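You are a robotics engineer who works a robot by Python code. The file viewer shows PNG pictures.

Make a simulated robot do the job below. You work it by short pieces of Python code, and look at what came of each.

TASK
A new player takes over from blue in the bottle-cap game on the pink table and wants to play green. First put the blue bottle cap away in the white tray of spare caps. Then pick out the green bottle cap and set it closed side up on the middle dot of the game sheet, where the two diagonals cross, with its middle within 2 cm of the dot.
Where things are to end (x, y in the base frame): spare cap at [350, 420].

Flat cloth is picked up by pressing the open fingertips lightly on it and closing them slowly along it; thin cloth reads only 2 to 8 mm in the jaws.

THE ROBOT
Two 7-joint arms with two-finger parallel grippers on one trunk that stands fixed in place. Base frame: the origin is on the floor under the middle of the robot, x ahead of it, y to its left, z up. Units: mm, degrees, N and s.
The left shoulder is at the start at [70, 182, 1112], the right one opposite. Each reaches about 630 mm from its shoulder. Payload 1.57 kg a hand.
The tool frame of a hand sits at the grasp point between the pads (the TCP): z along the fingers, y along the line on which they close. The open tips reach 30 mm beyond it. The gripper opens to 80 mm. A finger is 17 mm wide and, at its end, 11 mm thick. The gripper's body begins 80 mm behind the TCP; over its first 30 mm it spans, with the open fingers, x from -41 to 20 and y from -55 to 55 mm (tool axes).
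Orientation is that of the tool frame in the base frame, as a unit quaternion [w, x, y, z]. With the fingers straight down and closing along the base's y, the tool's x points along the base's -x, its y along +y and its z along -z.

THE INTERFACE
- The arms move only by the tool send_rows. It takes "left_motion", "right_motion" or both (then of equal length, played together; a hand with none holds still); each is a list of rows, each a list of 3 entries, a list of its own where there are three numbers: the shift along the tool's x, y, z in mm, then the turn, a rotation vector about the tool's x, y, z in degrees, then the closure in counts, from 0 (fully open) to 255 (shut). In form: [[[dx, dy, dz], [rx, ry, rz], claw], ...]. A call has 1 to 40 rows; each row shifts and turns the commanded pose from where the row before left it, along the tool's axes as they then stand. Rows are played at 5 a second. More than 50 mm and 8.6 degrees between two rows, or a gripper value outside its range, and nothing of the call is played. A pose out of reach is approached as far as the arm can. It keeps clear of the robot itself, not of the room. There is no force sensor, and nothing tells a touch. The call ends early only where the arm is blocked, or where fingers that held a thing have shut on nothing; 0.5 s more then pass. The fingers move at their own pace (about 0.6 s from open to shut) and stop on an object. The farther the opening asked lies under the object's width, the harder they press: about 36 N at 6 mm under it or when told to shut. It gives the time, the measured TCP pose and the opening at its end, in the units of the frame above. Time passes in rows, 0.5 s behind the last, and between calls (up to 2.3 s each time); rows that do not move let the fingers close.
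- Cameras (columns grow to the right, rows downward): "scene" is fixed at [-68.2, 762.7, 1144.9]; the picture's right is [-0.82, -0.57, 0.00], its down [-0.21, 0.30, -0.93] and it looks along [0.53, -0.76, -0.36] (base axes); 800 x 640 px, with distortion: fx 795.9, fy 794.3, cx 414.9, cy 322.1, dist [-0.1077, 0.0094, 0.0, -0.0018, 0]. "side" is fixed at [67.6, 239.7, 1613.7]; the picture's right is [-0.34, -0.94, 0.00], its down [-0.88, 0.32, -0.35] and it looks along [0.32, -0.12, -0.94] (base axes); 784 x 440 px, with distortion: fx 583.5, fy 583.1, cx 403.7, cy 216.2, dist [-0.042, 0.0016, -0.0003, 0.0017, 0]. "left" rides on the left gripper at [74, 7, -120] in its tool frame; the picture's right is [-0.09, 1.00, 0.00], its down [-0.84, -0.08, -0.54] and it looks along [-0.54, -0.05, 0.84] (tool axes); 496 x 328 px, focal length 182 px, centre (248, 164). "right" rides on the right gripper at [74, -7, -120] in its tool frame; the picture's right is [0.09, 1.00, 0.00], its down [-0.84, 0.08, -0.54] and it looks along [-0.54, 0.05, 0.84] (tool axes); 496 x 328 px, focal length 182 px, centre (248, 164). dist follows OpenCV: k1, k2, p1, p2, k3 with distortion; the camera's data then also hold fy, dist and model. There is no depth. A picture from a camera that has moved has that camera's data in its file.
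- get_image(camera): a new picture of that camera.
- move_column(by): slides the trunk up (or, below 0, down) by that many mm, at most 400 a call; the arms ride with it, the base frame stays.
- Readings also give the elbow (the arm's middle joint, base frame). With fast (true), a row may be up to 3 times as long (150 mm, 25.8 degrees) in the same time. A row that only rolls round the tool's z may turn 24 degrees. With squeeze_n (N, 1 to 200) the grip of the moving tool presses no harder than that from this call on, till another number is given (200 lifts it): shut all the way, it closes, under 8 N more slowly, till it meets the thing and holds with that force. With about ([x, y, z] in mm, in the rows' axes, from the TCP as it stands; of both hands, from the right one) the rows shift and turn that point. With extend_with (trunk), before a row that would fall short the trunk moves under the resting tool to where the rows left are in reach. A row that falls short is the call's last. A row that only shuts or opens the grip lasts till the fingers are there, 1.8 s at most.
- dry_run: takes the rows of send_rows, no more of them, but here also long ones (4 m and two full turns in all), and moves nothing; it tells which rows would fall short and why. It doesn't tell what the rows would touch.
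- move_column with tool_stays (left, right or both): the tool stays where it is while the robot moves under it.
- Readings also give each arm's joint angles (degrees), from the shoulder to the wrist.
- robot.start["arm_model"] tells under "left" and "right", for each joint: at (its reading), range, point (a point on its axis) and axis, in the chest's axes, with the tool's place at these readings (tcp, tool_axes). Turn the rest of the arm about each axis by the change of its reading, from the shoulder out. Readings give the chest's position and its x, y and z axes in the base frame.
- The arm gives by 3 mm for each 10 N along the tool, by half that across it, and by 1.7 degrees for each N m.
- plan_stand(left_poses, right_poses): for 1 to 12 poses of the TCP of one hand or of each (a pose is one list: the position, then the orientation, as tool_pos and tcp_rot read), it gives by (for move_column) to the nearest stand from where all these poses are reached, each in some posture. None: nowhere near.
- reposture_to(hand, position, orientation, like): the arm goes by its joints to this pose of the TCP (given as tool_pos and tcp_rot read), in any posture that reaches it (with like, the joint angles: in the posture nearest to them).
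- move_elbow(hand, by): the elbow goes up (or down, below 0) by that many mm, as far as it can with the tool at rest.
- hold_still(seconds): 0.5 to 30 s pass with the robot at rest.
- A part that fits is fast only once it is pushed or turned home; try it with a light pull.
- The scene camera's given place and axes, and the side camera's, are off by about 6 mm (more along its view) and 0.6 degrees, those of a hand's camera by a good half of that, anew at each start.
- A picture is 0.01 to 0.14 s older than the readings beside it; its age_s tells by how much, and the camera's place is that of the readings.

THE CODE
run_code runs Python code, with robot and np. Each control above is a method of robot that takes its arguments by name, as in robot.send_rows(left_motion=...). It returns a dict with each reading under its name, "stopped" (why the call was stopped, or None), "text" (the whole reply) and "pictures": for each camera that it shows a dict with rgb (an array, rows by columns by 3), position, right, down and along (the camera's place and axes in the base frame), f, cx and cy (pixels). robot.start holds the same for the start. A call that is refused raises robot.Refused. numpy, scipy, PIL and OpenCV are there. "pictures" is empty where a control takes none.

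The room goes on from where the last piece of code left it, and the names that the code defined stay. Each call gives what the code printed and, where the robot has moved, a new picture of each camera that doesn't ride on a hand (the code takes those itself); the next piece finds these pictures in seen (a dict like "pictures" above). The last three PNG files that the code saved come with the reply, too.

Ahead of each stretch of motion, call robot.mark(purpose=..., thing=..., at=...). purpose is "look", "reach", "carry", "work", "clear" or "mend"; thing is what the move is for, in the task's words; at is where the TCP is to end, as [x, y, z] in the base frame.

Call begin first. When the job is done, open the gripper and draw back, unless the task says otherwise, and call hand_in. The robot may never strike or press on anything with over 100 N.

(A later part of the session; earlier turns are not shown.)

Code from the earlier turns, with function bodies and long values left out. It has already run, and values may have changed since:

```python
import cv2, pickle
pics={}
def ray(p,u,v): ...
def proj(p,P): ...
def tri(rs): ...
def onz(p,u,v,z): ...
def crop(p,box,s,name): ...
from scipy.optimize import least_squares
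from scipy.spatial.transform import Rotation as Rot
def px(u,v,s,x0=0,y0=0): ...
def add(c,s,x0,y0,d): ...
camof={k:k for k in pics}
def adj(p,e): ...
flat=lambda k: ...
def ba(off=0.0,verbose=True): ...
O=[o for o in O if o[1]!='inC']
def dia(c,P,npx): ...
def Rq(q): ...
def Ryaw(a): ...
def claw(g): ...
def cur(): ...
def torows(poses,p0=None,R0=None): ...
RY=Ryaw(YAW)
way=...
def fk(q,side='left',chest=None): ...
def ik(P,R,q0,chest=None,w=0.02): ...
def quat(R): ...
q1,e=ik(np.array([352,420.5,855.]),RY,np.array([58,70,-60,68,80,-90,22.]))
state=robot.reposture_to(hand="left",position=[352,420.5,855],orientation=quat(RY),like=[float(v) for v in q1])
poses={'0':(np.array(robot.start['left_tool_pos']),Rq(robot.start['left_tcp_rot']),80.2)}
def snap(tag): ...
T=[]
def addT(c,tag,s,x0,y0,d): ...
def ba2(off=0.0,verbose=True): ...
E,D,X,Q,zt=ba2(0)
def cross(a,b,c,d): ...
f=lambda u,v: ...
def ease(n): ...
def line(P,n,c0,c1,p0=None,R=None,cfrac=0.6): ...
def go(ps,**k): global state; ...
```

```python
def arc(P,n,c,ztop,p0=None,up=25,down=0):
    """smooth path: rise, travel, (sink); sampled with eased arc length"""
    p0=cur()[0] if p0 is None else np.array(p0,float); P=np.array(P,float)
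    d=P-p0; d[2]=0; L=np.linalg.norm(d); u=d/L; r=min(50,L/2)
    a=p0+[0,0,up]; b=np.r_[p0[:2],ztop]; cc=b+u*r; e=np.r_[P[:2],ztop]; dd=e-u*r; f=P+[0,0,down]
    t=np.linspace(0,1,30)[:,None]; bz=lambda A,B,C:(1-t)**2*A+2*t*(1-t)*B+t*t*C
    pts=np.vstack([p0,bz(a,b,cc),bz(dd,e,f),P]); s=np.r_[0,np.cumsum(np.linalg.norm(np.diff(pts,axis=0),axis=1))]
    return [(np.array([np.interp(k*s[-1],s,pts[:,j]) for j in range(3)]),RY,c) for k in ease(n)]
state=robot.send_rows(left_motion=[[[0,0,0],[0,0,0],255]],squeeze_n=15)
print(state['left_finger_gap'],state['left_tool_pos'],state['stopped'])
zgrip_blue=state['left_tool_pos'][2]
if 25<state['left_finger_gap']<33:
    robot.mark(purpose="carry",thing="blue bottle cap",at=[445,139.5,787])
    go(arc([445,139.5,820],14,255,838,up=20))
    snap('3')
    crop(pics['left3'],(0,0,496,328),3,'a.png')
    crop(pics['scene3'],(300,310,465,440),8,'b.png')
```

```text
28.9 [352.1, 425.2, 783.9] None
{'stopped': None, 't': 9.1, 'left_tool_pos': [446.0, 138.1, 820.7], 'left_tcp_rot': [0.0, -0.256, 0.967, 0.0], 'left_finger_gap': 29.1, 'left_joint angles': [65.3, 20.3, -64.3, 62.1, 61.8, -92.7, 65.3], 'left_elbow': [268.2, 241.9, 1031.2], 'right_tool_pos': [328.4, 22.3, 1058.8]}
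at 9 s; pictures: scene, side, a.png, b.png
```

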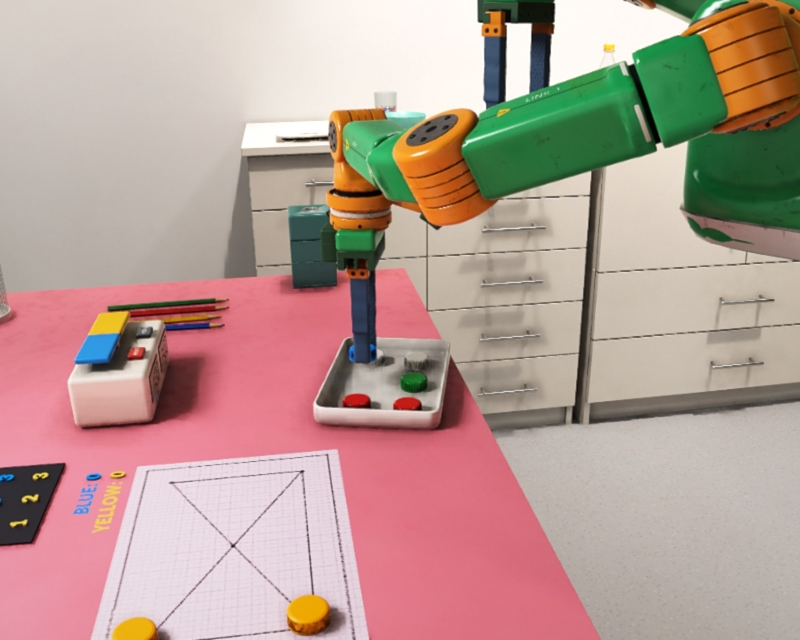

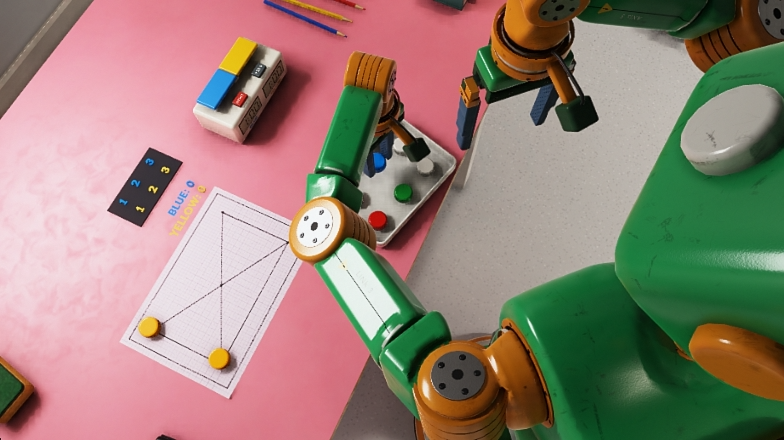

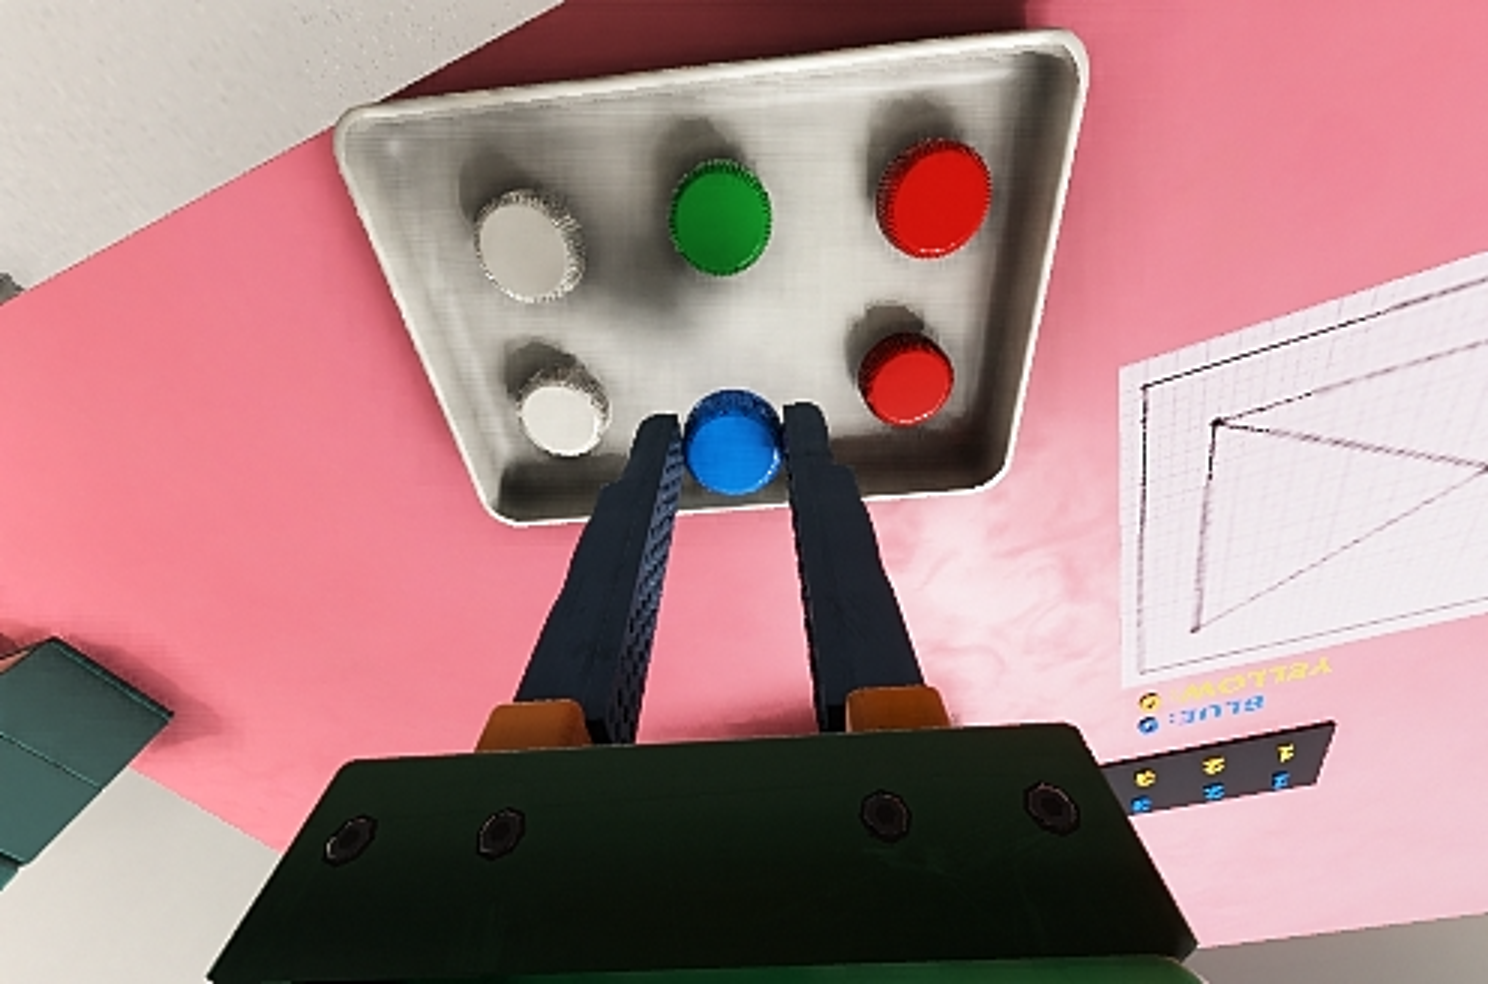

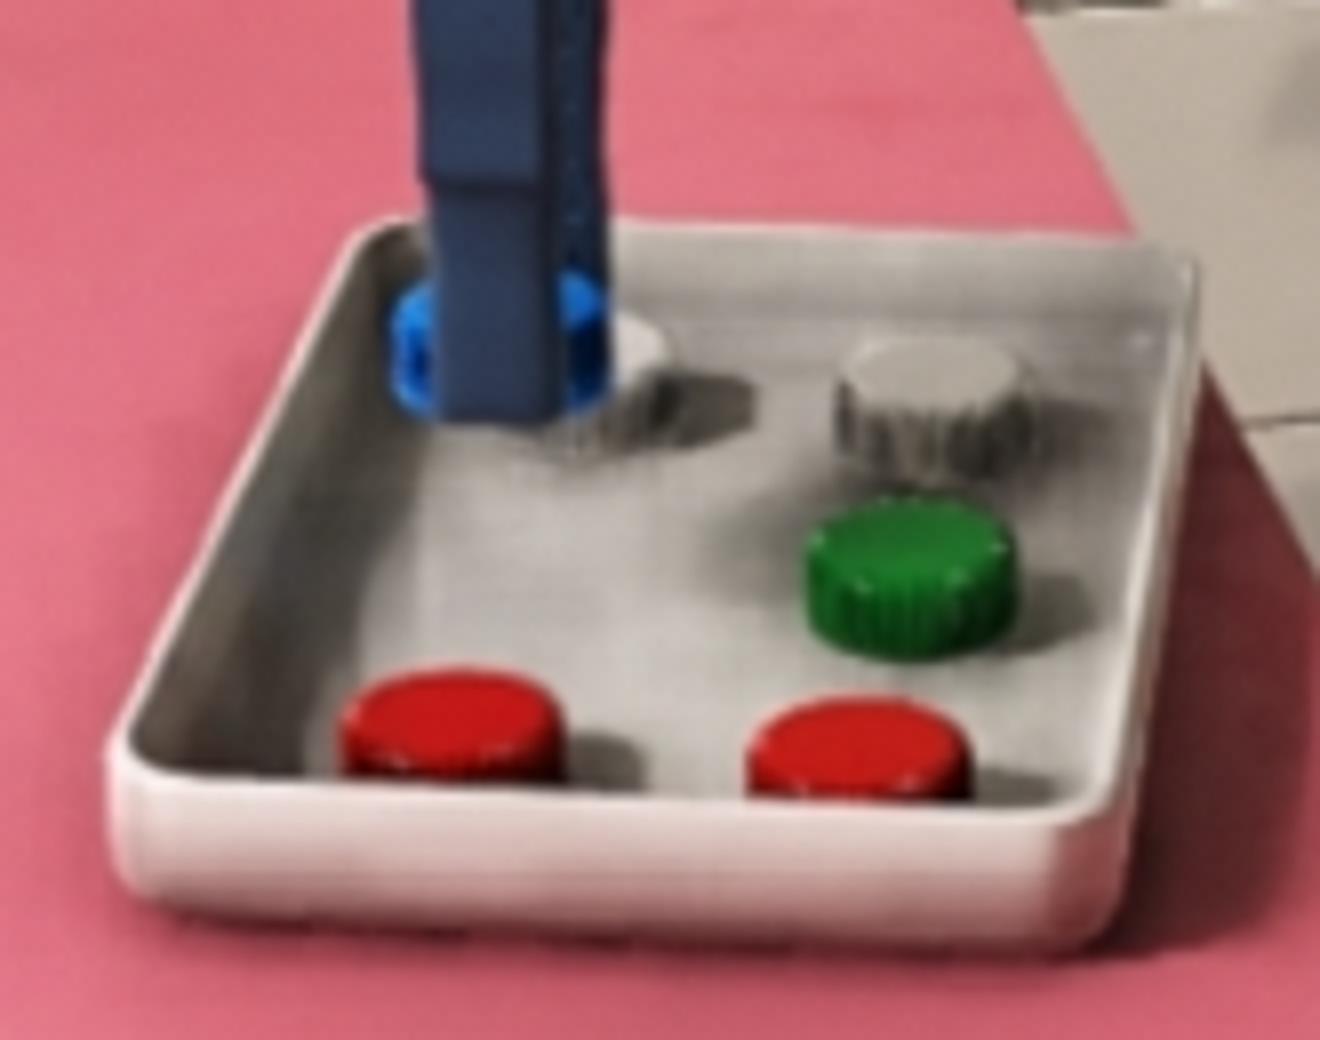

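```python
add('left3',3,0,0,dict(green=(720,223),red1=(939,200),red2=(908,386),wh1=(522,250),wh2=(558,422),shA=(1119,368),shB=(1123,688),inA=(1144,386),inB=(1141,674),dotA=(1216,423),dotB=(1195,630)))
E,D,X,Q,zt=ba2(0)
crop(pics['scene3'],(213,525,253,565),20,'a.png')
crop(pics['side3'],(202,265,242,305),20,'b.png')
# lower front edge of green / blue in the first scene picture -> height of what they stand on
def base_z(name,u,v):
    o,d=ray(Q['scene'],u,v); c=X[name][:2]; dist=np.linalg.norm(c-o[:2])-15
    return o[2]+d[2]*dist/np.linalg.norm(d[:2])
print('green base',base_z('green',*px(912,542,8,300,325)),'blue base',base_z('blue',*px(520,1106,7,150,400)))
# clearance of left forearm to right fingers
Rr=Rq(state['right_tcp_rot']); pr=np.array(state['right_tool_pos'])
fing=np.array([pr+Rr.apply([x,y,z]) for x in(-9,9) for y in(40,55) for z in np.linspace(-80,30,12)])
for w in [(396,114,815),(396,114,787),(393,140,835)]:
    q,_=ik(np.array(w,float),RY,np.array(state['left_joint angles'])); pts=fk(q)[2]
    seg=np.vstack([np.linspace(pts[i],pts[i+1],20) for i in range(2,6)])
    print(w,q.round(0),np.linalg.norm(seg[:,None]-fing[None],axis=2).min().round(0))
```

```text
cost 79.4 table 750.5 0.8 halfw 7.9
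scene [-3.63 -0.1   4.48 -0.07 -0.41  0.27]
side [ 1.03 -0.65  0.38 -0.11  0.28  0.16]
left [ 4.85 -1.89  4.54 -0.03  0.01 -0.06]
right [ 2.44 -1.65  3.74 -0.2   0.03 -0.24]
0 [ 0.32 -0.57  0.67  0.   -0.2   0.09]
1 [ 0.42 -0.23 -0.26 -0.31  0.04 -0.08]
2 [ 0.  0.  0. -0.  0.  0.]
3 [-0.79  0.41 -0.05  0.16  0.06  0.04]
blue [355.3 425.4 761.1] [0.7 0.7 0.8]
green [397.  113.9 765.1] [0.7 0.7 1. ]
red1 [367.2 167.  765.4] [0.6 0.6 0.9]
red2 [416.7 189.7 764.9] [0.7 0.6 0.9]
wh1 [427.1  65.1 766. ] [0.8 0.8 1.2]
wh2 [475.8  87.4 765.7] [0.9 0.8 1.2]
yel1 [247.7 451.9 761.3] [0.7 0.7 0.8]
yel2 [326.9 538.2 761.4] [0.8 1.3 1.6]
green base 754.6994670196551 blue base 751.4981053662091
(396, 114, 815) [ 59.  25. -65.  83.  61. -96.  80.] 69.0
(396, 114, 787) [ 56.  24. -66.  80.  58. -91.  78.] 76.0
(393, 140, 835) [ 60.  31. -63.  89.  64. -99.  79.] 84.0
at 9 s; pictures: a.png, b.png
```

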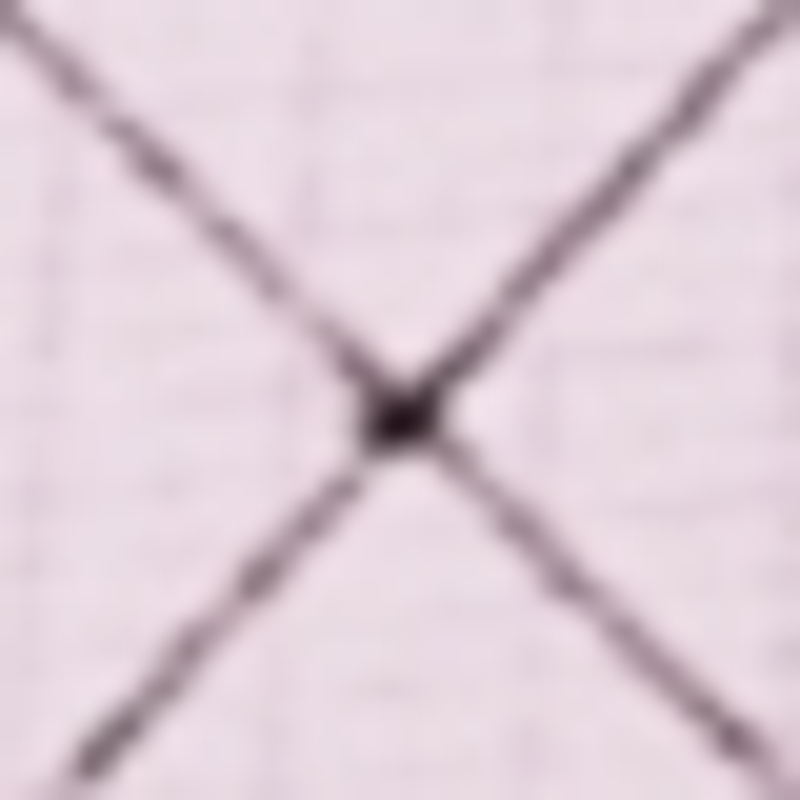

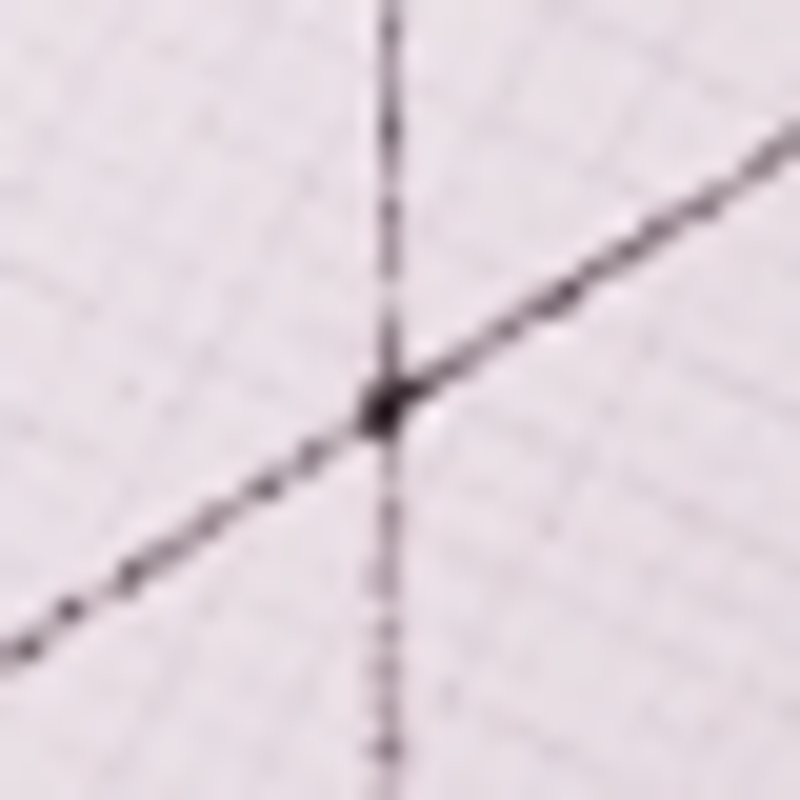

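```python
add('scene3',20,213,525,dict(dotM=(402,417))); add('side3',20,202,265,dict(dotM=(386,407)))
E,D,X,Q,zt=ba2(0,False); print('dot',X['dotM'])
robot.mark(purpose="carry",thing="blue bottle cap",at=[446,138.5,787])
ps=line([446,138.3,787.2],5,255,255)
ps.append((ps[-1][0],RY,claw(46)))
go(ps)
snap('4')
crop(pics['left4'],(130,40,370,200),6,'a.png')
if state['stopped'] is None and state['left_finger_gap']>42:
    robot.mark(purpose="reach",thing="green bottle cap",at=[397,114,786.5])
    go(arc([397,113.5,786.7],11,claw(46),814,p0=[446,138.3,787.2],up=15,down=15))
    snap('5')
    crop(pics['left5'],(130,60,370,240),6,'b.png')
    crop(pics['scene5'],(300,310,465,440),8,'c.png')
```

```text
cost 79.5 table 750.5 0.8 halfw 7.9
dot [354.35641602 423.88090416 750.44128587]
{'stopped': None, 't': 10.6, 'left_tool_pos': [445.1, 137.1, 787.7], 'left_tcp_rot': [-0.002, -0.25, 0.968, -0.001], 'left_finger_gap': 45.9, 'left_joint angles': [62.1, 17.9, -65.3, 55.8, 59.9, -87.0, 61.8], 'left_elbow': [264.1, 227.1, 1023.0], 'right_tool_pos': [328.6, 22.1, 1058.7]}
{'stopped': None, 't': 13.3, 'left_tool_pos': [398.2, 114.6, 786.4], 'left_tcp_rot': [0.001, -0.254, 0.967, 0.001], 'left_finger_gap': 45.9, 'left_joint angles': [56.8, 24.2, -67.8, 79.4, 59.0, -90.8, 78.4], 'left_elbow': [249.5, 254.0, 1005.2], 'right_tool_pos': [328.5, 22.1, 1058.7]}
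at 13 s; pictures: scene, side, a.png, b.png, c.png
```

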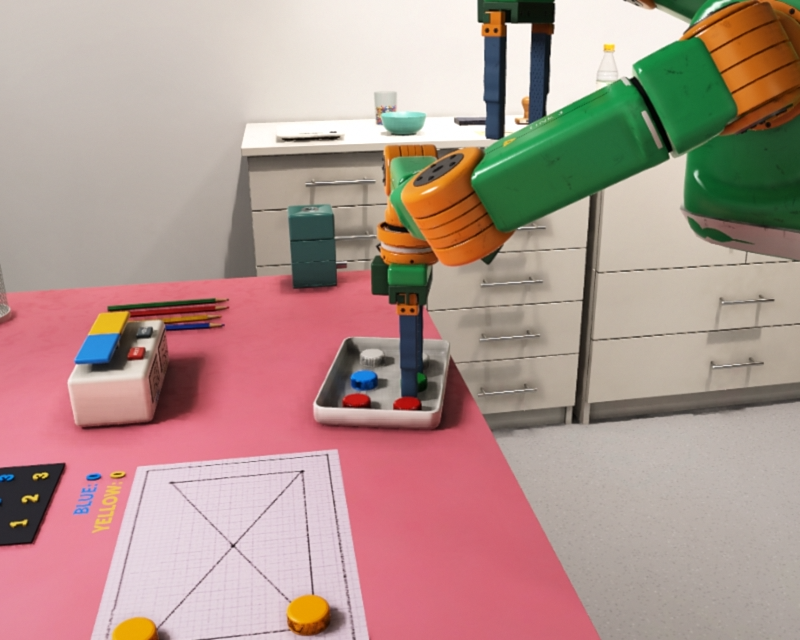

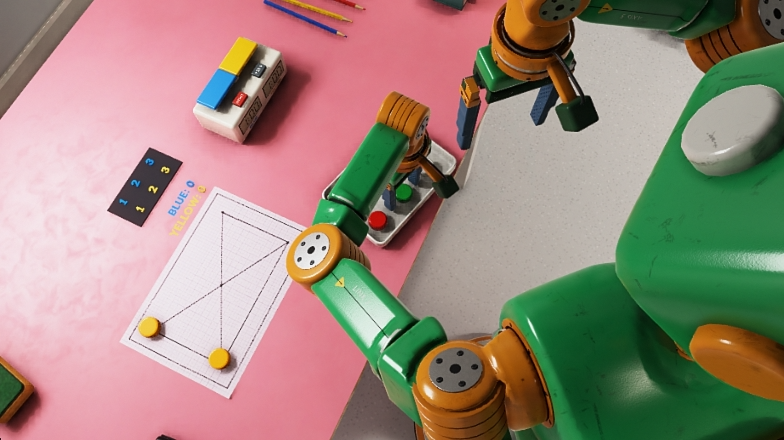

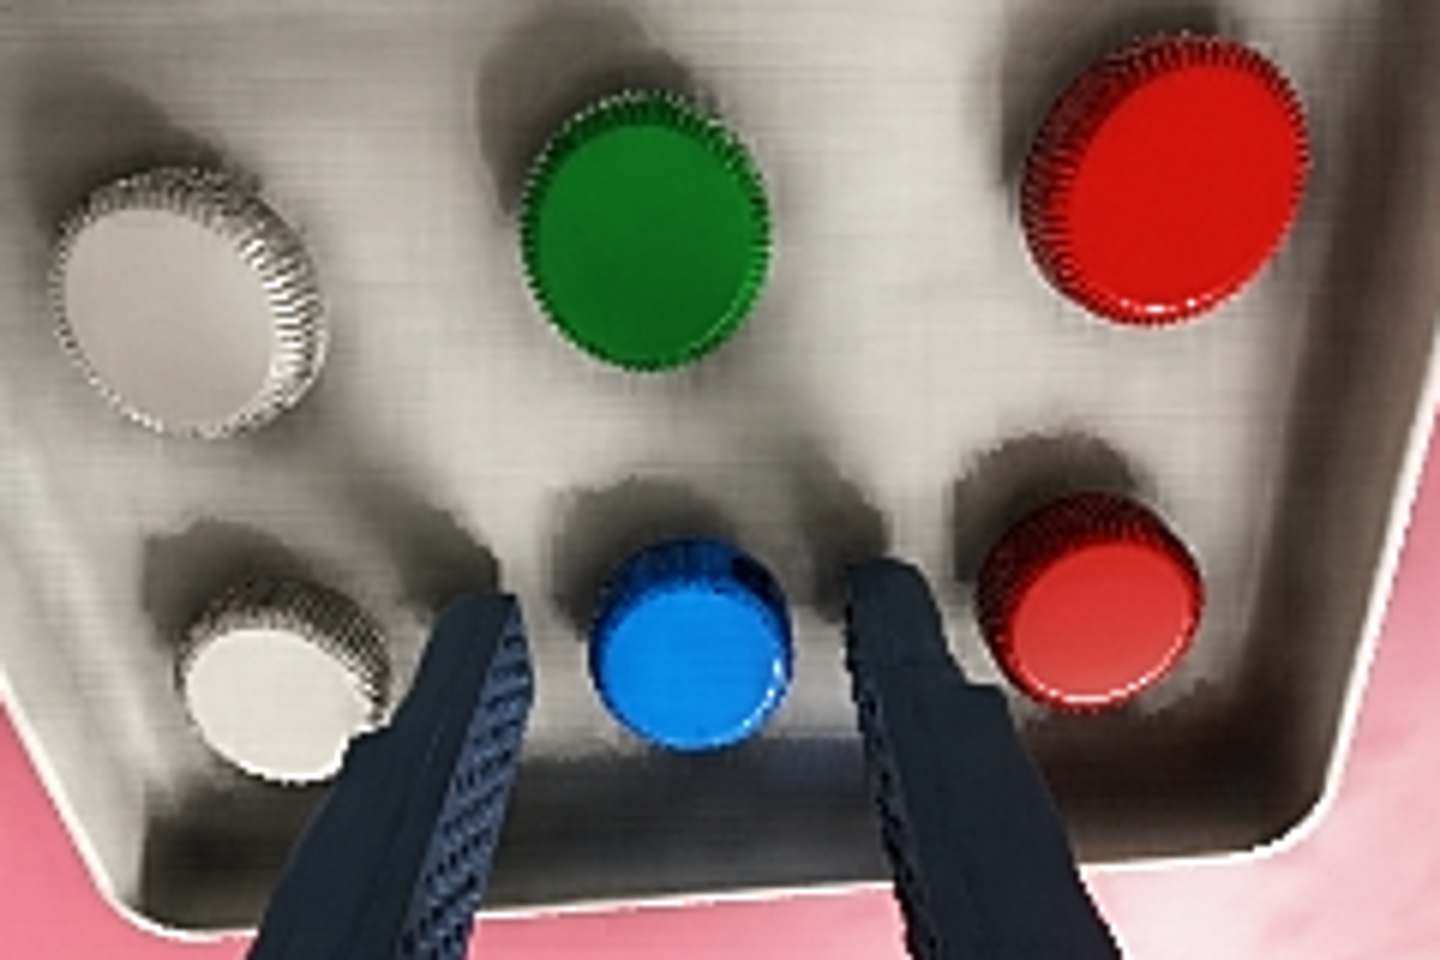

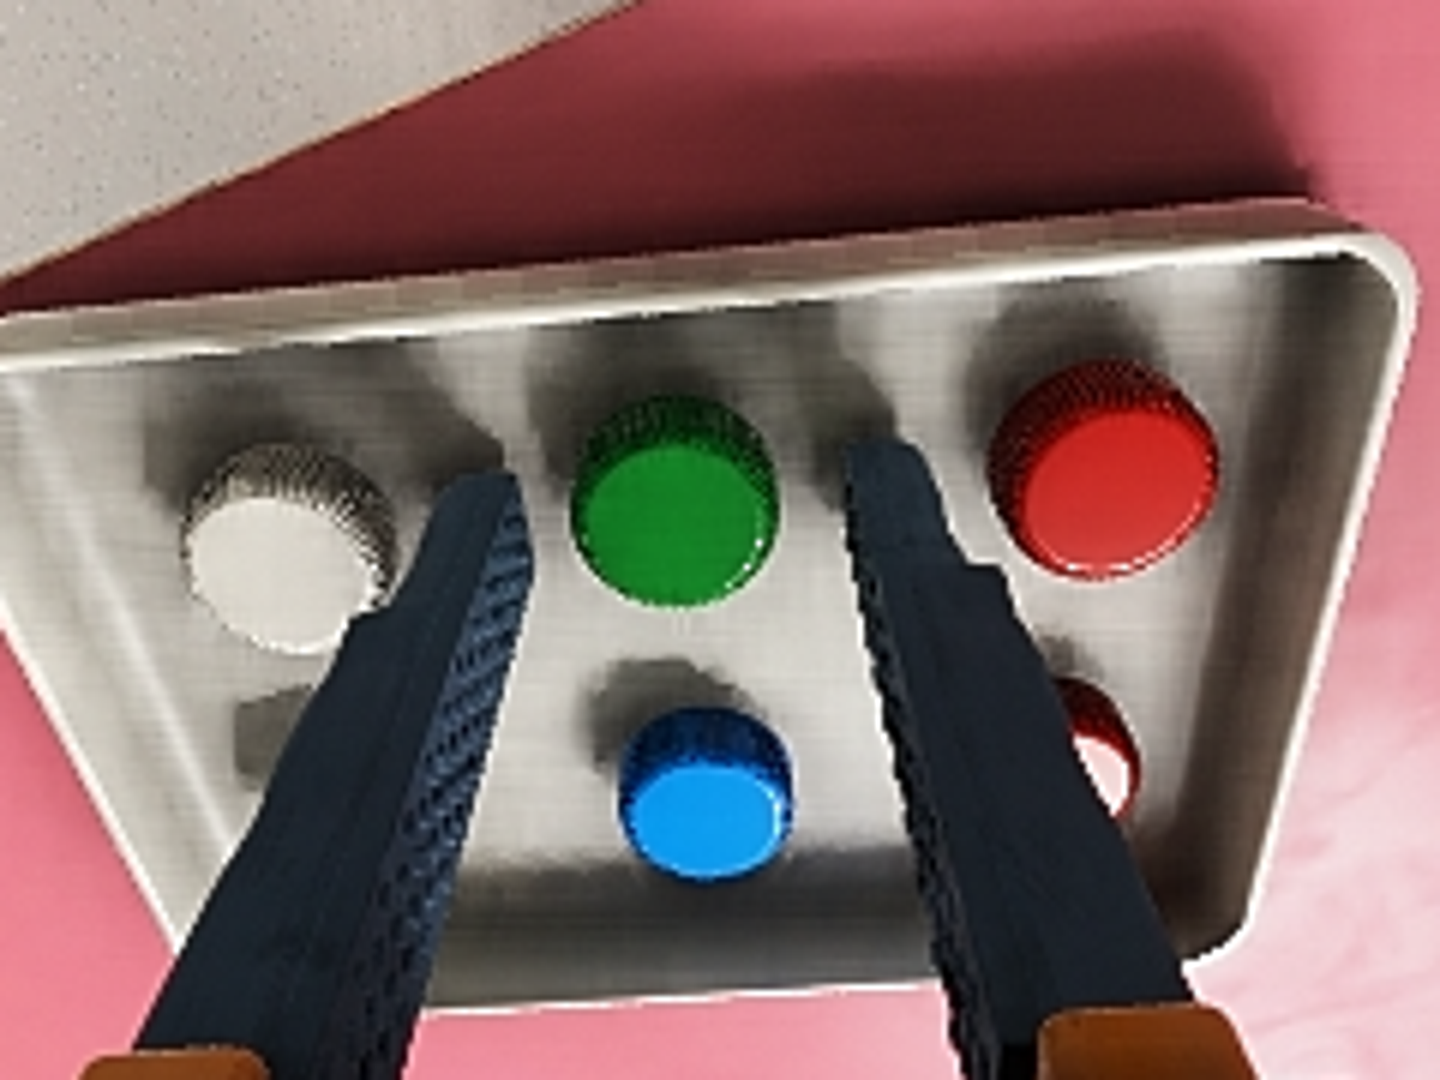

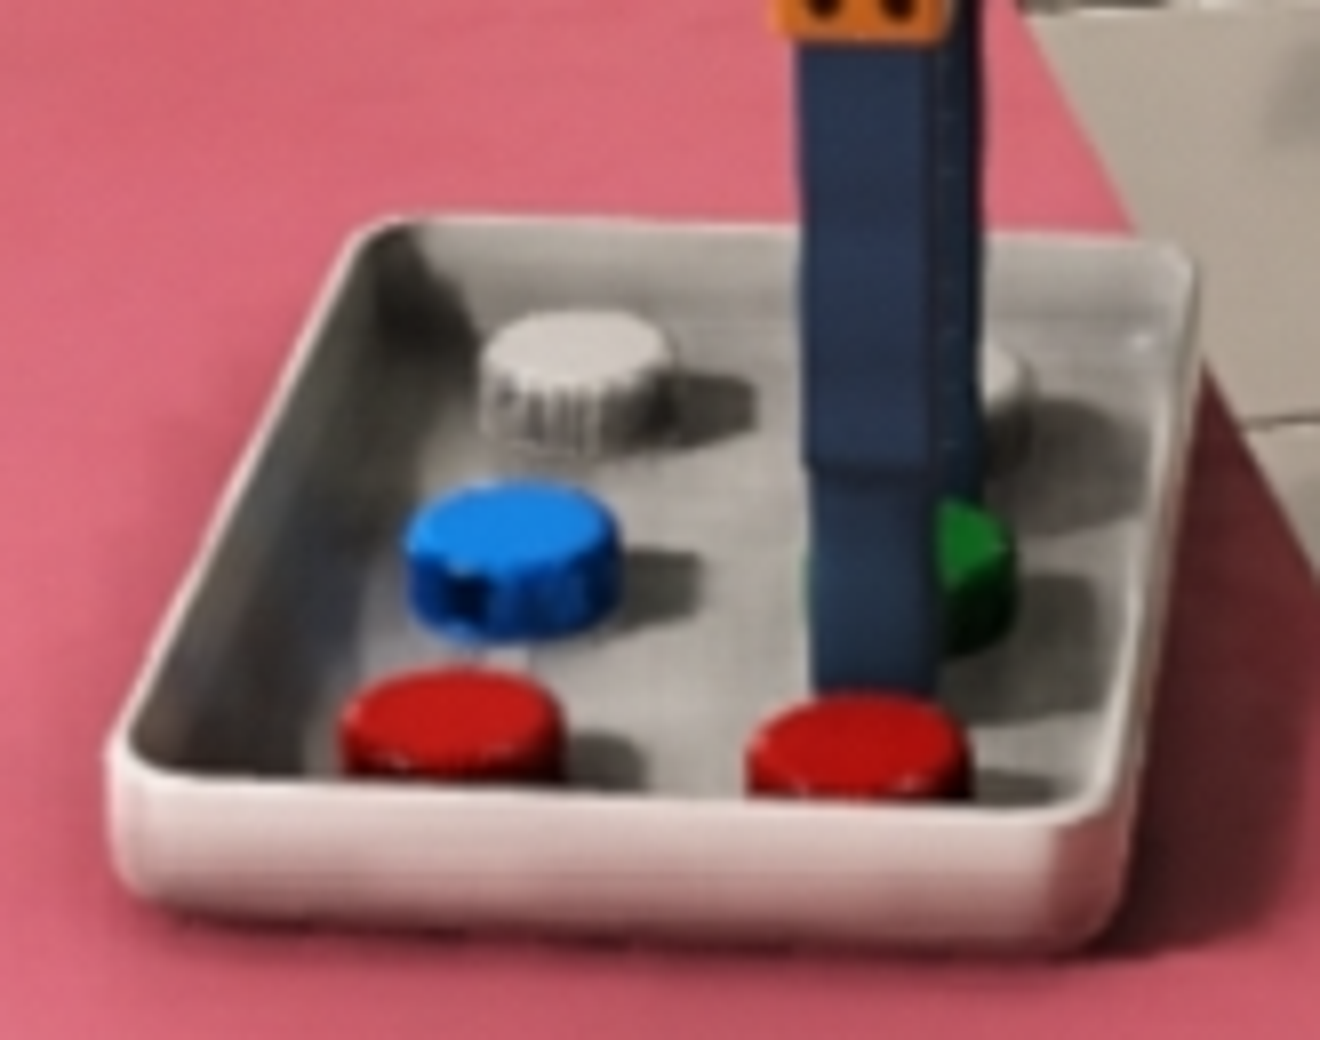

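```python
p5=cur()[0]
state=robot.send_rows(left_motion=[[[0,0,0],[0,0,0],255]],squeeze_n=15)
print(state['left_finger_gap'],state['left_tool_pos'],state['stopped'])
p5=(p5+cur()[0])/2
if 25<state['left_finger_gap']<33:
    tgt=X['dotM']-RY.apply([3.2,0,0]); tgt[:2]+=[-0.7,-0.3]; tgt[2]=p5[2]-3.2
    print(p5,tgt)
    ps=arc(tgt,18,255,832,p0=p5,up=25,down=18)
    d=robot.dry_run(left_motion=torows(ps)); print(d['text'])
    if 'every row' in d['text']:
        robot.mark(purpose="carry",thing="green bottle cap",at=[float(v) for v in tgt])
        go(ps)
        snap('6')
        crop(pics['left6'],(170,90,330,200),8,'a.png')
        crop(pics['scene6'],(160,470,310,590),8,'b.png')
```

```text
29.6 [399.0, 114.4, 787.2] None
[398.6 114.5 786.8] [356.44155425 425.15665955 783.6       ]
every row is in reach
{'stopped': None, 't': 18.4, 'left_tool_pos': [354.2, 426.6, 784.3], 'left_tcp_rot': [0.002, -0.258, 0.966, 0.001], 'left_finger_gap': 29.2, 'left_joint angles': [47.3, 63.5, -55.0, 57.7, 77.1, -76.6, 20.0], 'left_elbow': [164.5, 371.0, 1044.7], 'right_tool_pos': [327.3, 22.1, 1057.9]}
at 18 s; pictures: scene, side, a.png, b.png
```

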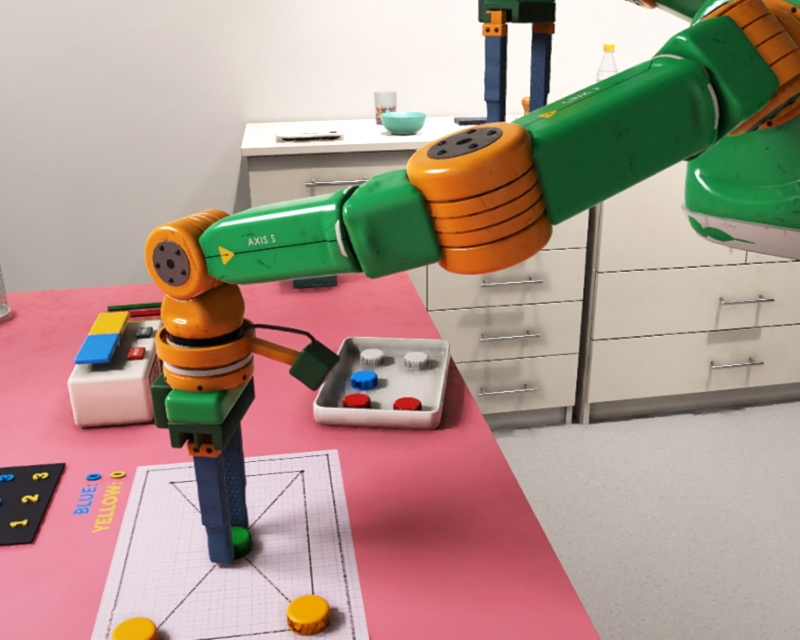

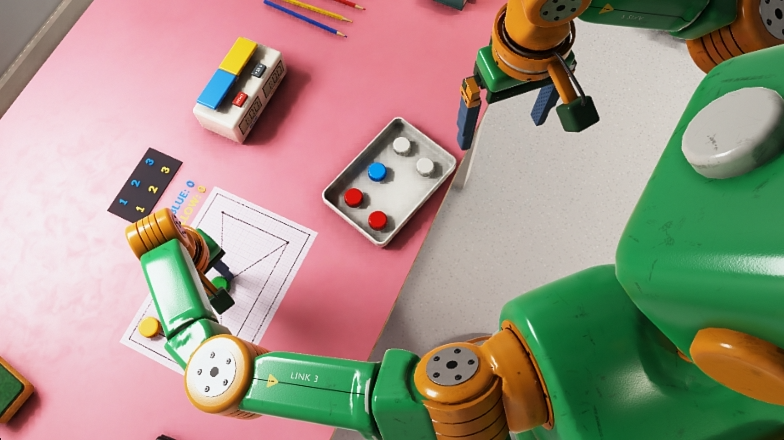

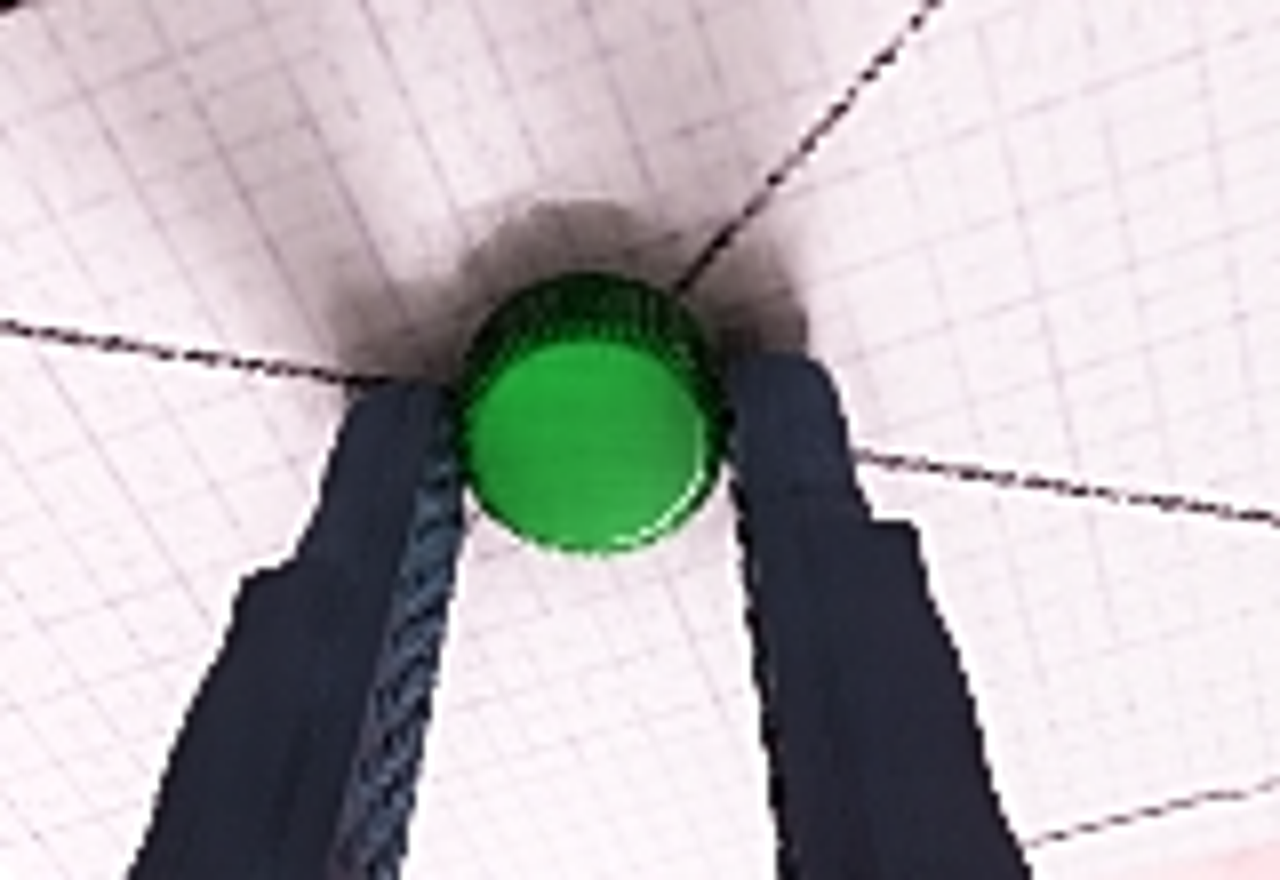

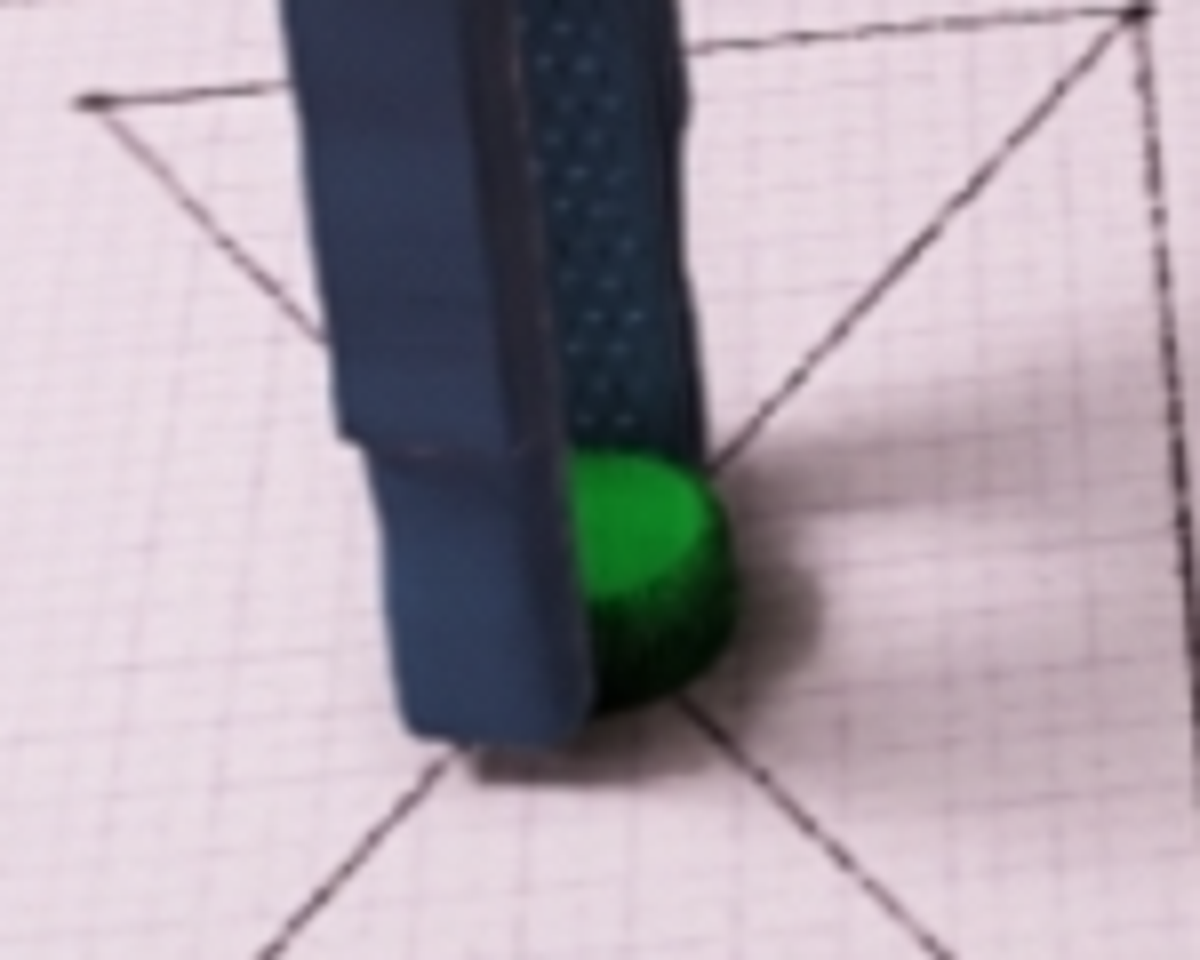

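```python
p=cur()[0]; P=np.array([p[0],p[1],910])
ps=[(p,cur()[1],claw(50))]+line(P,6,claw(50),0,R=cur()[1])
rows=torows(ps); rows[0]=[[0,0,0],[0,0,0],claw(50)]
print(robot.dry_run(left_motion=rows)['text'])
robot.mark(purpose="clear",thing="green bottle cap",at=[float(v) for v in P])
state=robot.send_rows(left_motion=rows); print(state['text'])
snap('7')
crop(pics['left7'],(0,0,496,328),3,'a.png')
crop(pics['scene7'],(193,505,273,585),12,'b.png')
hsv=cv2.cvtColor(pics['scene7']['rgb'],cv2.COLOR_RGB2HSV)
m=(hsv[...,0]>40)&(hsv[...,0]<85)&(hsv[...,1]>100); m[:510]=0
vv,uu=np.nonzero(m); g=onz(Q['scene'],uu.mean()+.5,vv.mean()+.5,zt+5.5)
print('green',g.round(1),'dot',X['dotM'].round(1),'off',np.linalg.norm(g[:2]-X['dotM'][:2]).round(1))
```

```text
every row is in reach
t: 20.5
left_tool_pos: [354.5, 427.8, 909.0]
left_tcp_rot: [0.001, -0.259, 0.966, 0.0]
left_finger_gap: 79.8
left_joint angles: [63.2, 70.8, -49.0, 69.3, 76.2, -101.0, 24.0]
left_elbow: [156.3, 381.9, 1088.8]
right_tool_pos: [328.0, 22.2, 1056.3]
right_tcp_rot: [-0.001, -0.001, 1.0, -0.001]
right_finger_gap: 80.1
right_joint angles: [111.0, 0.4, -75.5, 74.8, -72.6, 108.8, -100.1]
right_elbow: [270.1, -161.1, 1197.2]
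left joints allow a turn about the tool's z of: [190.0, -150.0]
trunk travel left (down, up): [-750.0, 190.0]
chest position: [2.4, 2.1, 1113.3]
chest axes: [[1.0, 0.0, -0.0025], [0.0, 1.0, -0.0022], [0.0025, 0.0022, 1.0]]
green [354.8 427.  756. ] dot [354.4 423.9 750.4] off 3.2
at 21 s; pictures: scene, side, a.png, b.png
```

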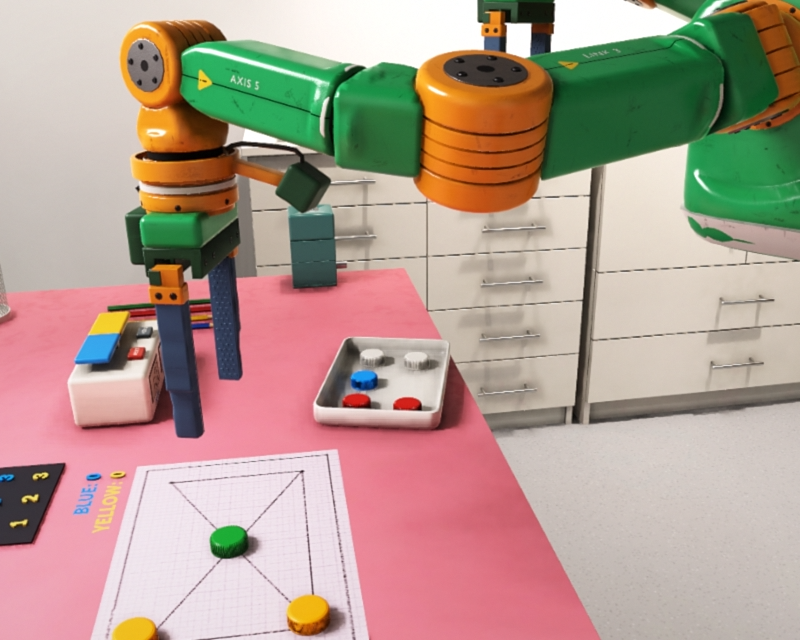

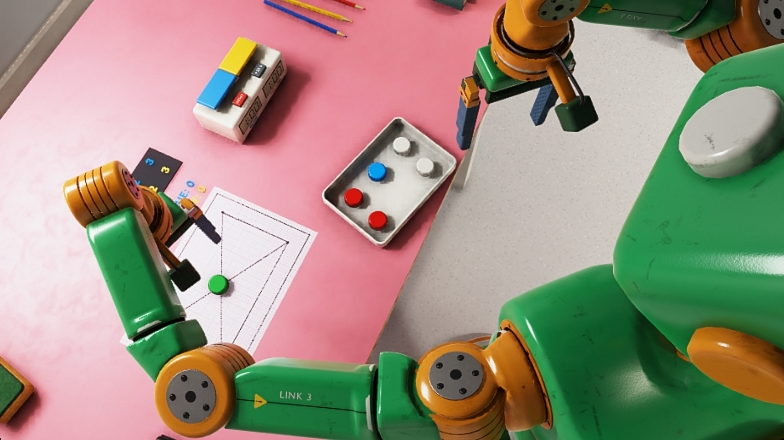

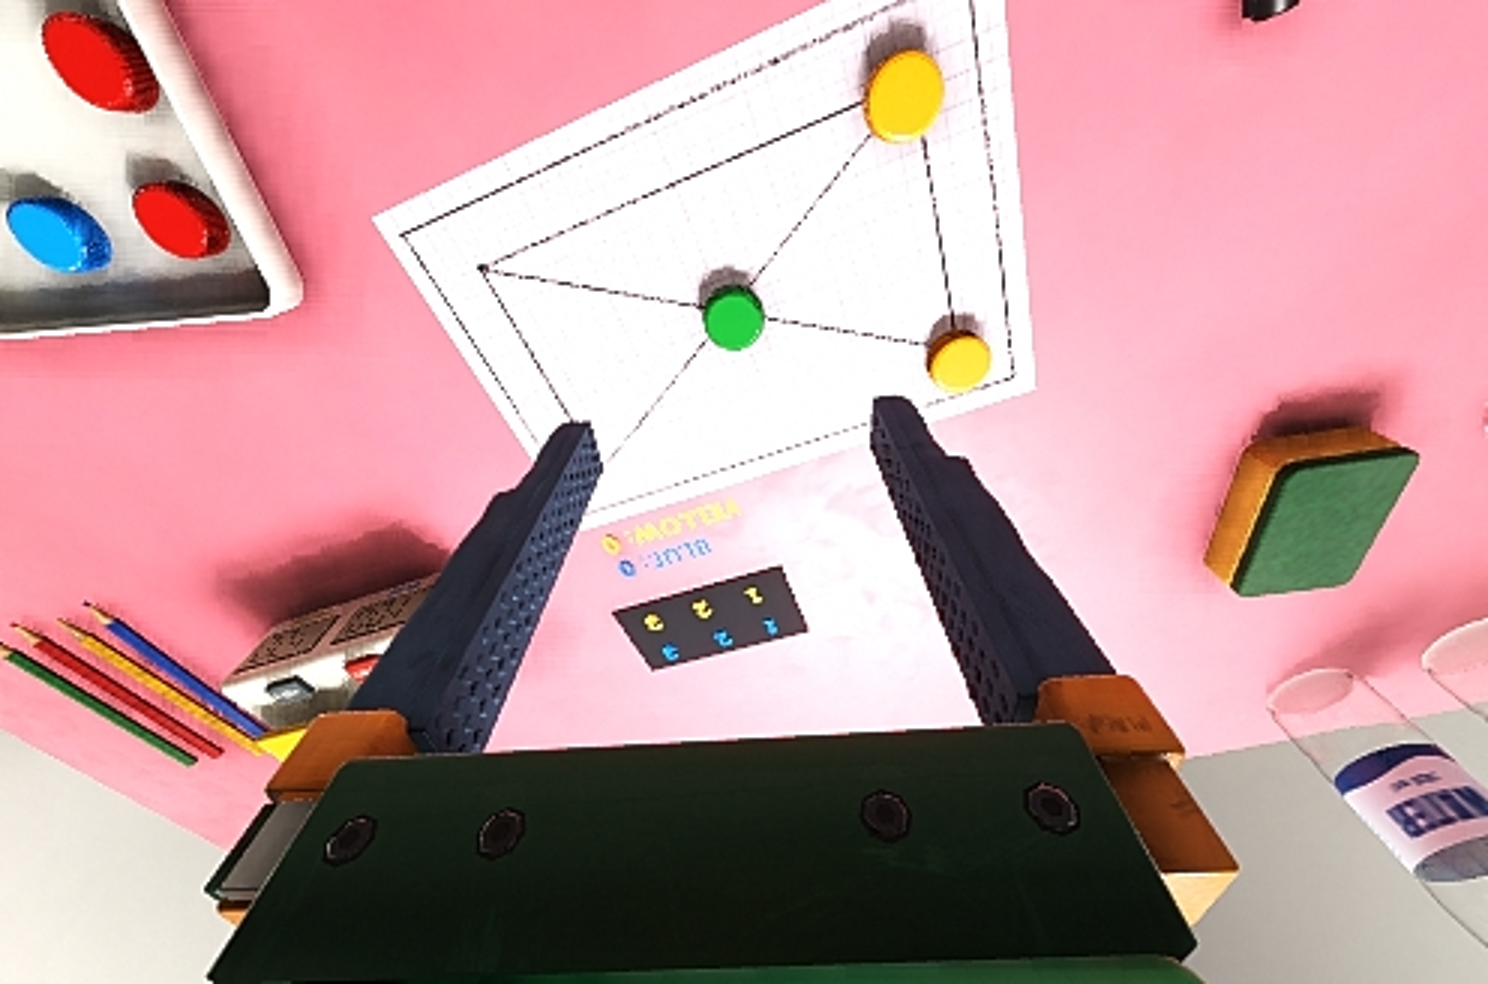

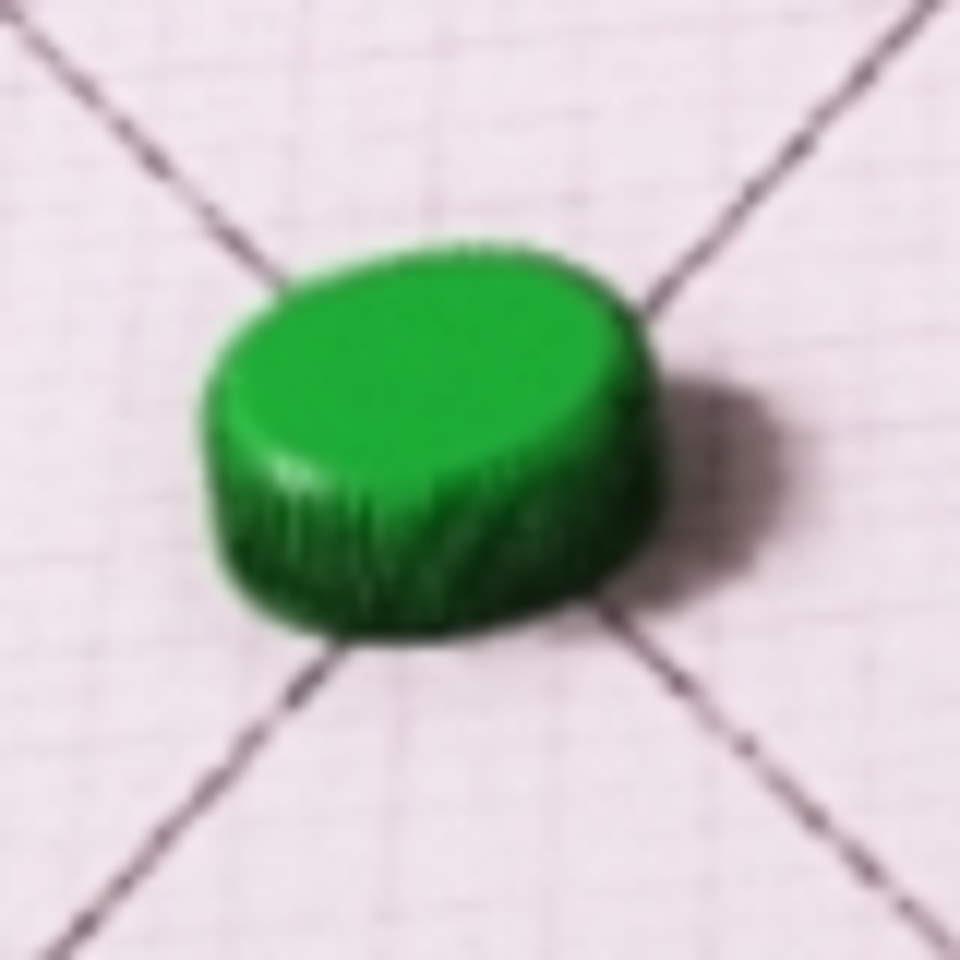

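Request:
hand_in()

```text
Handed in.
```

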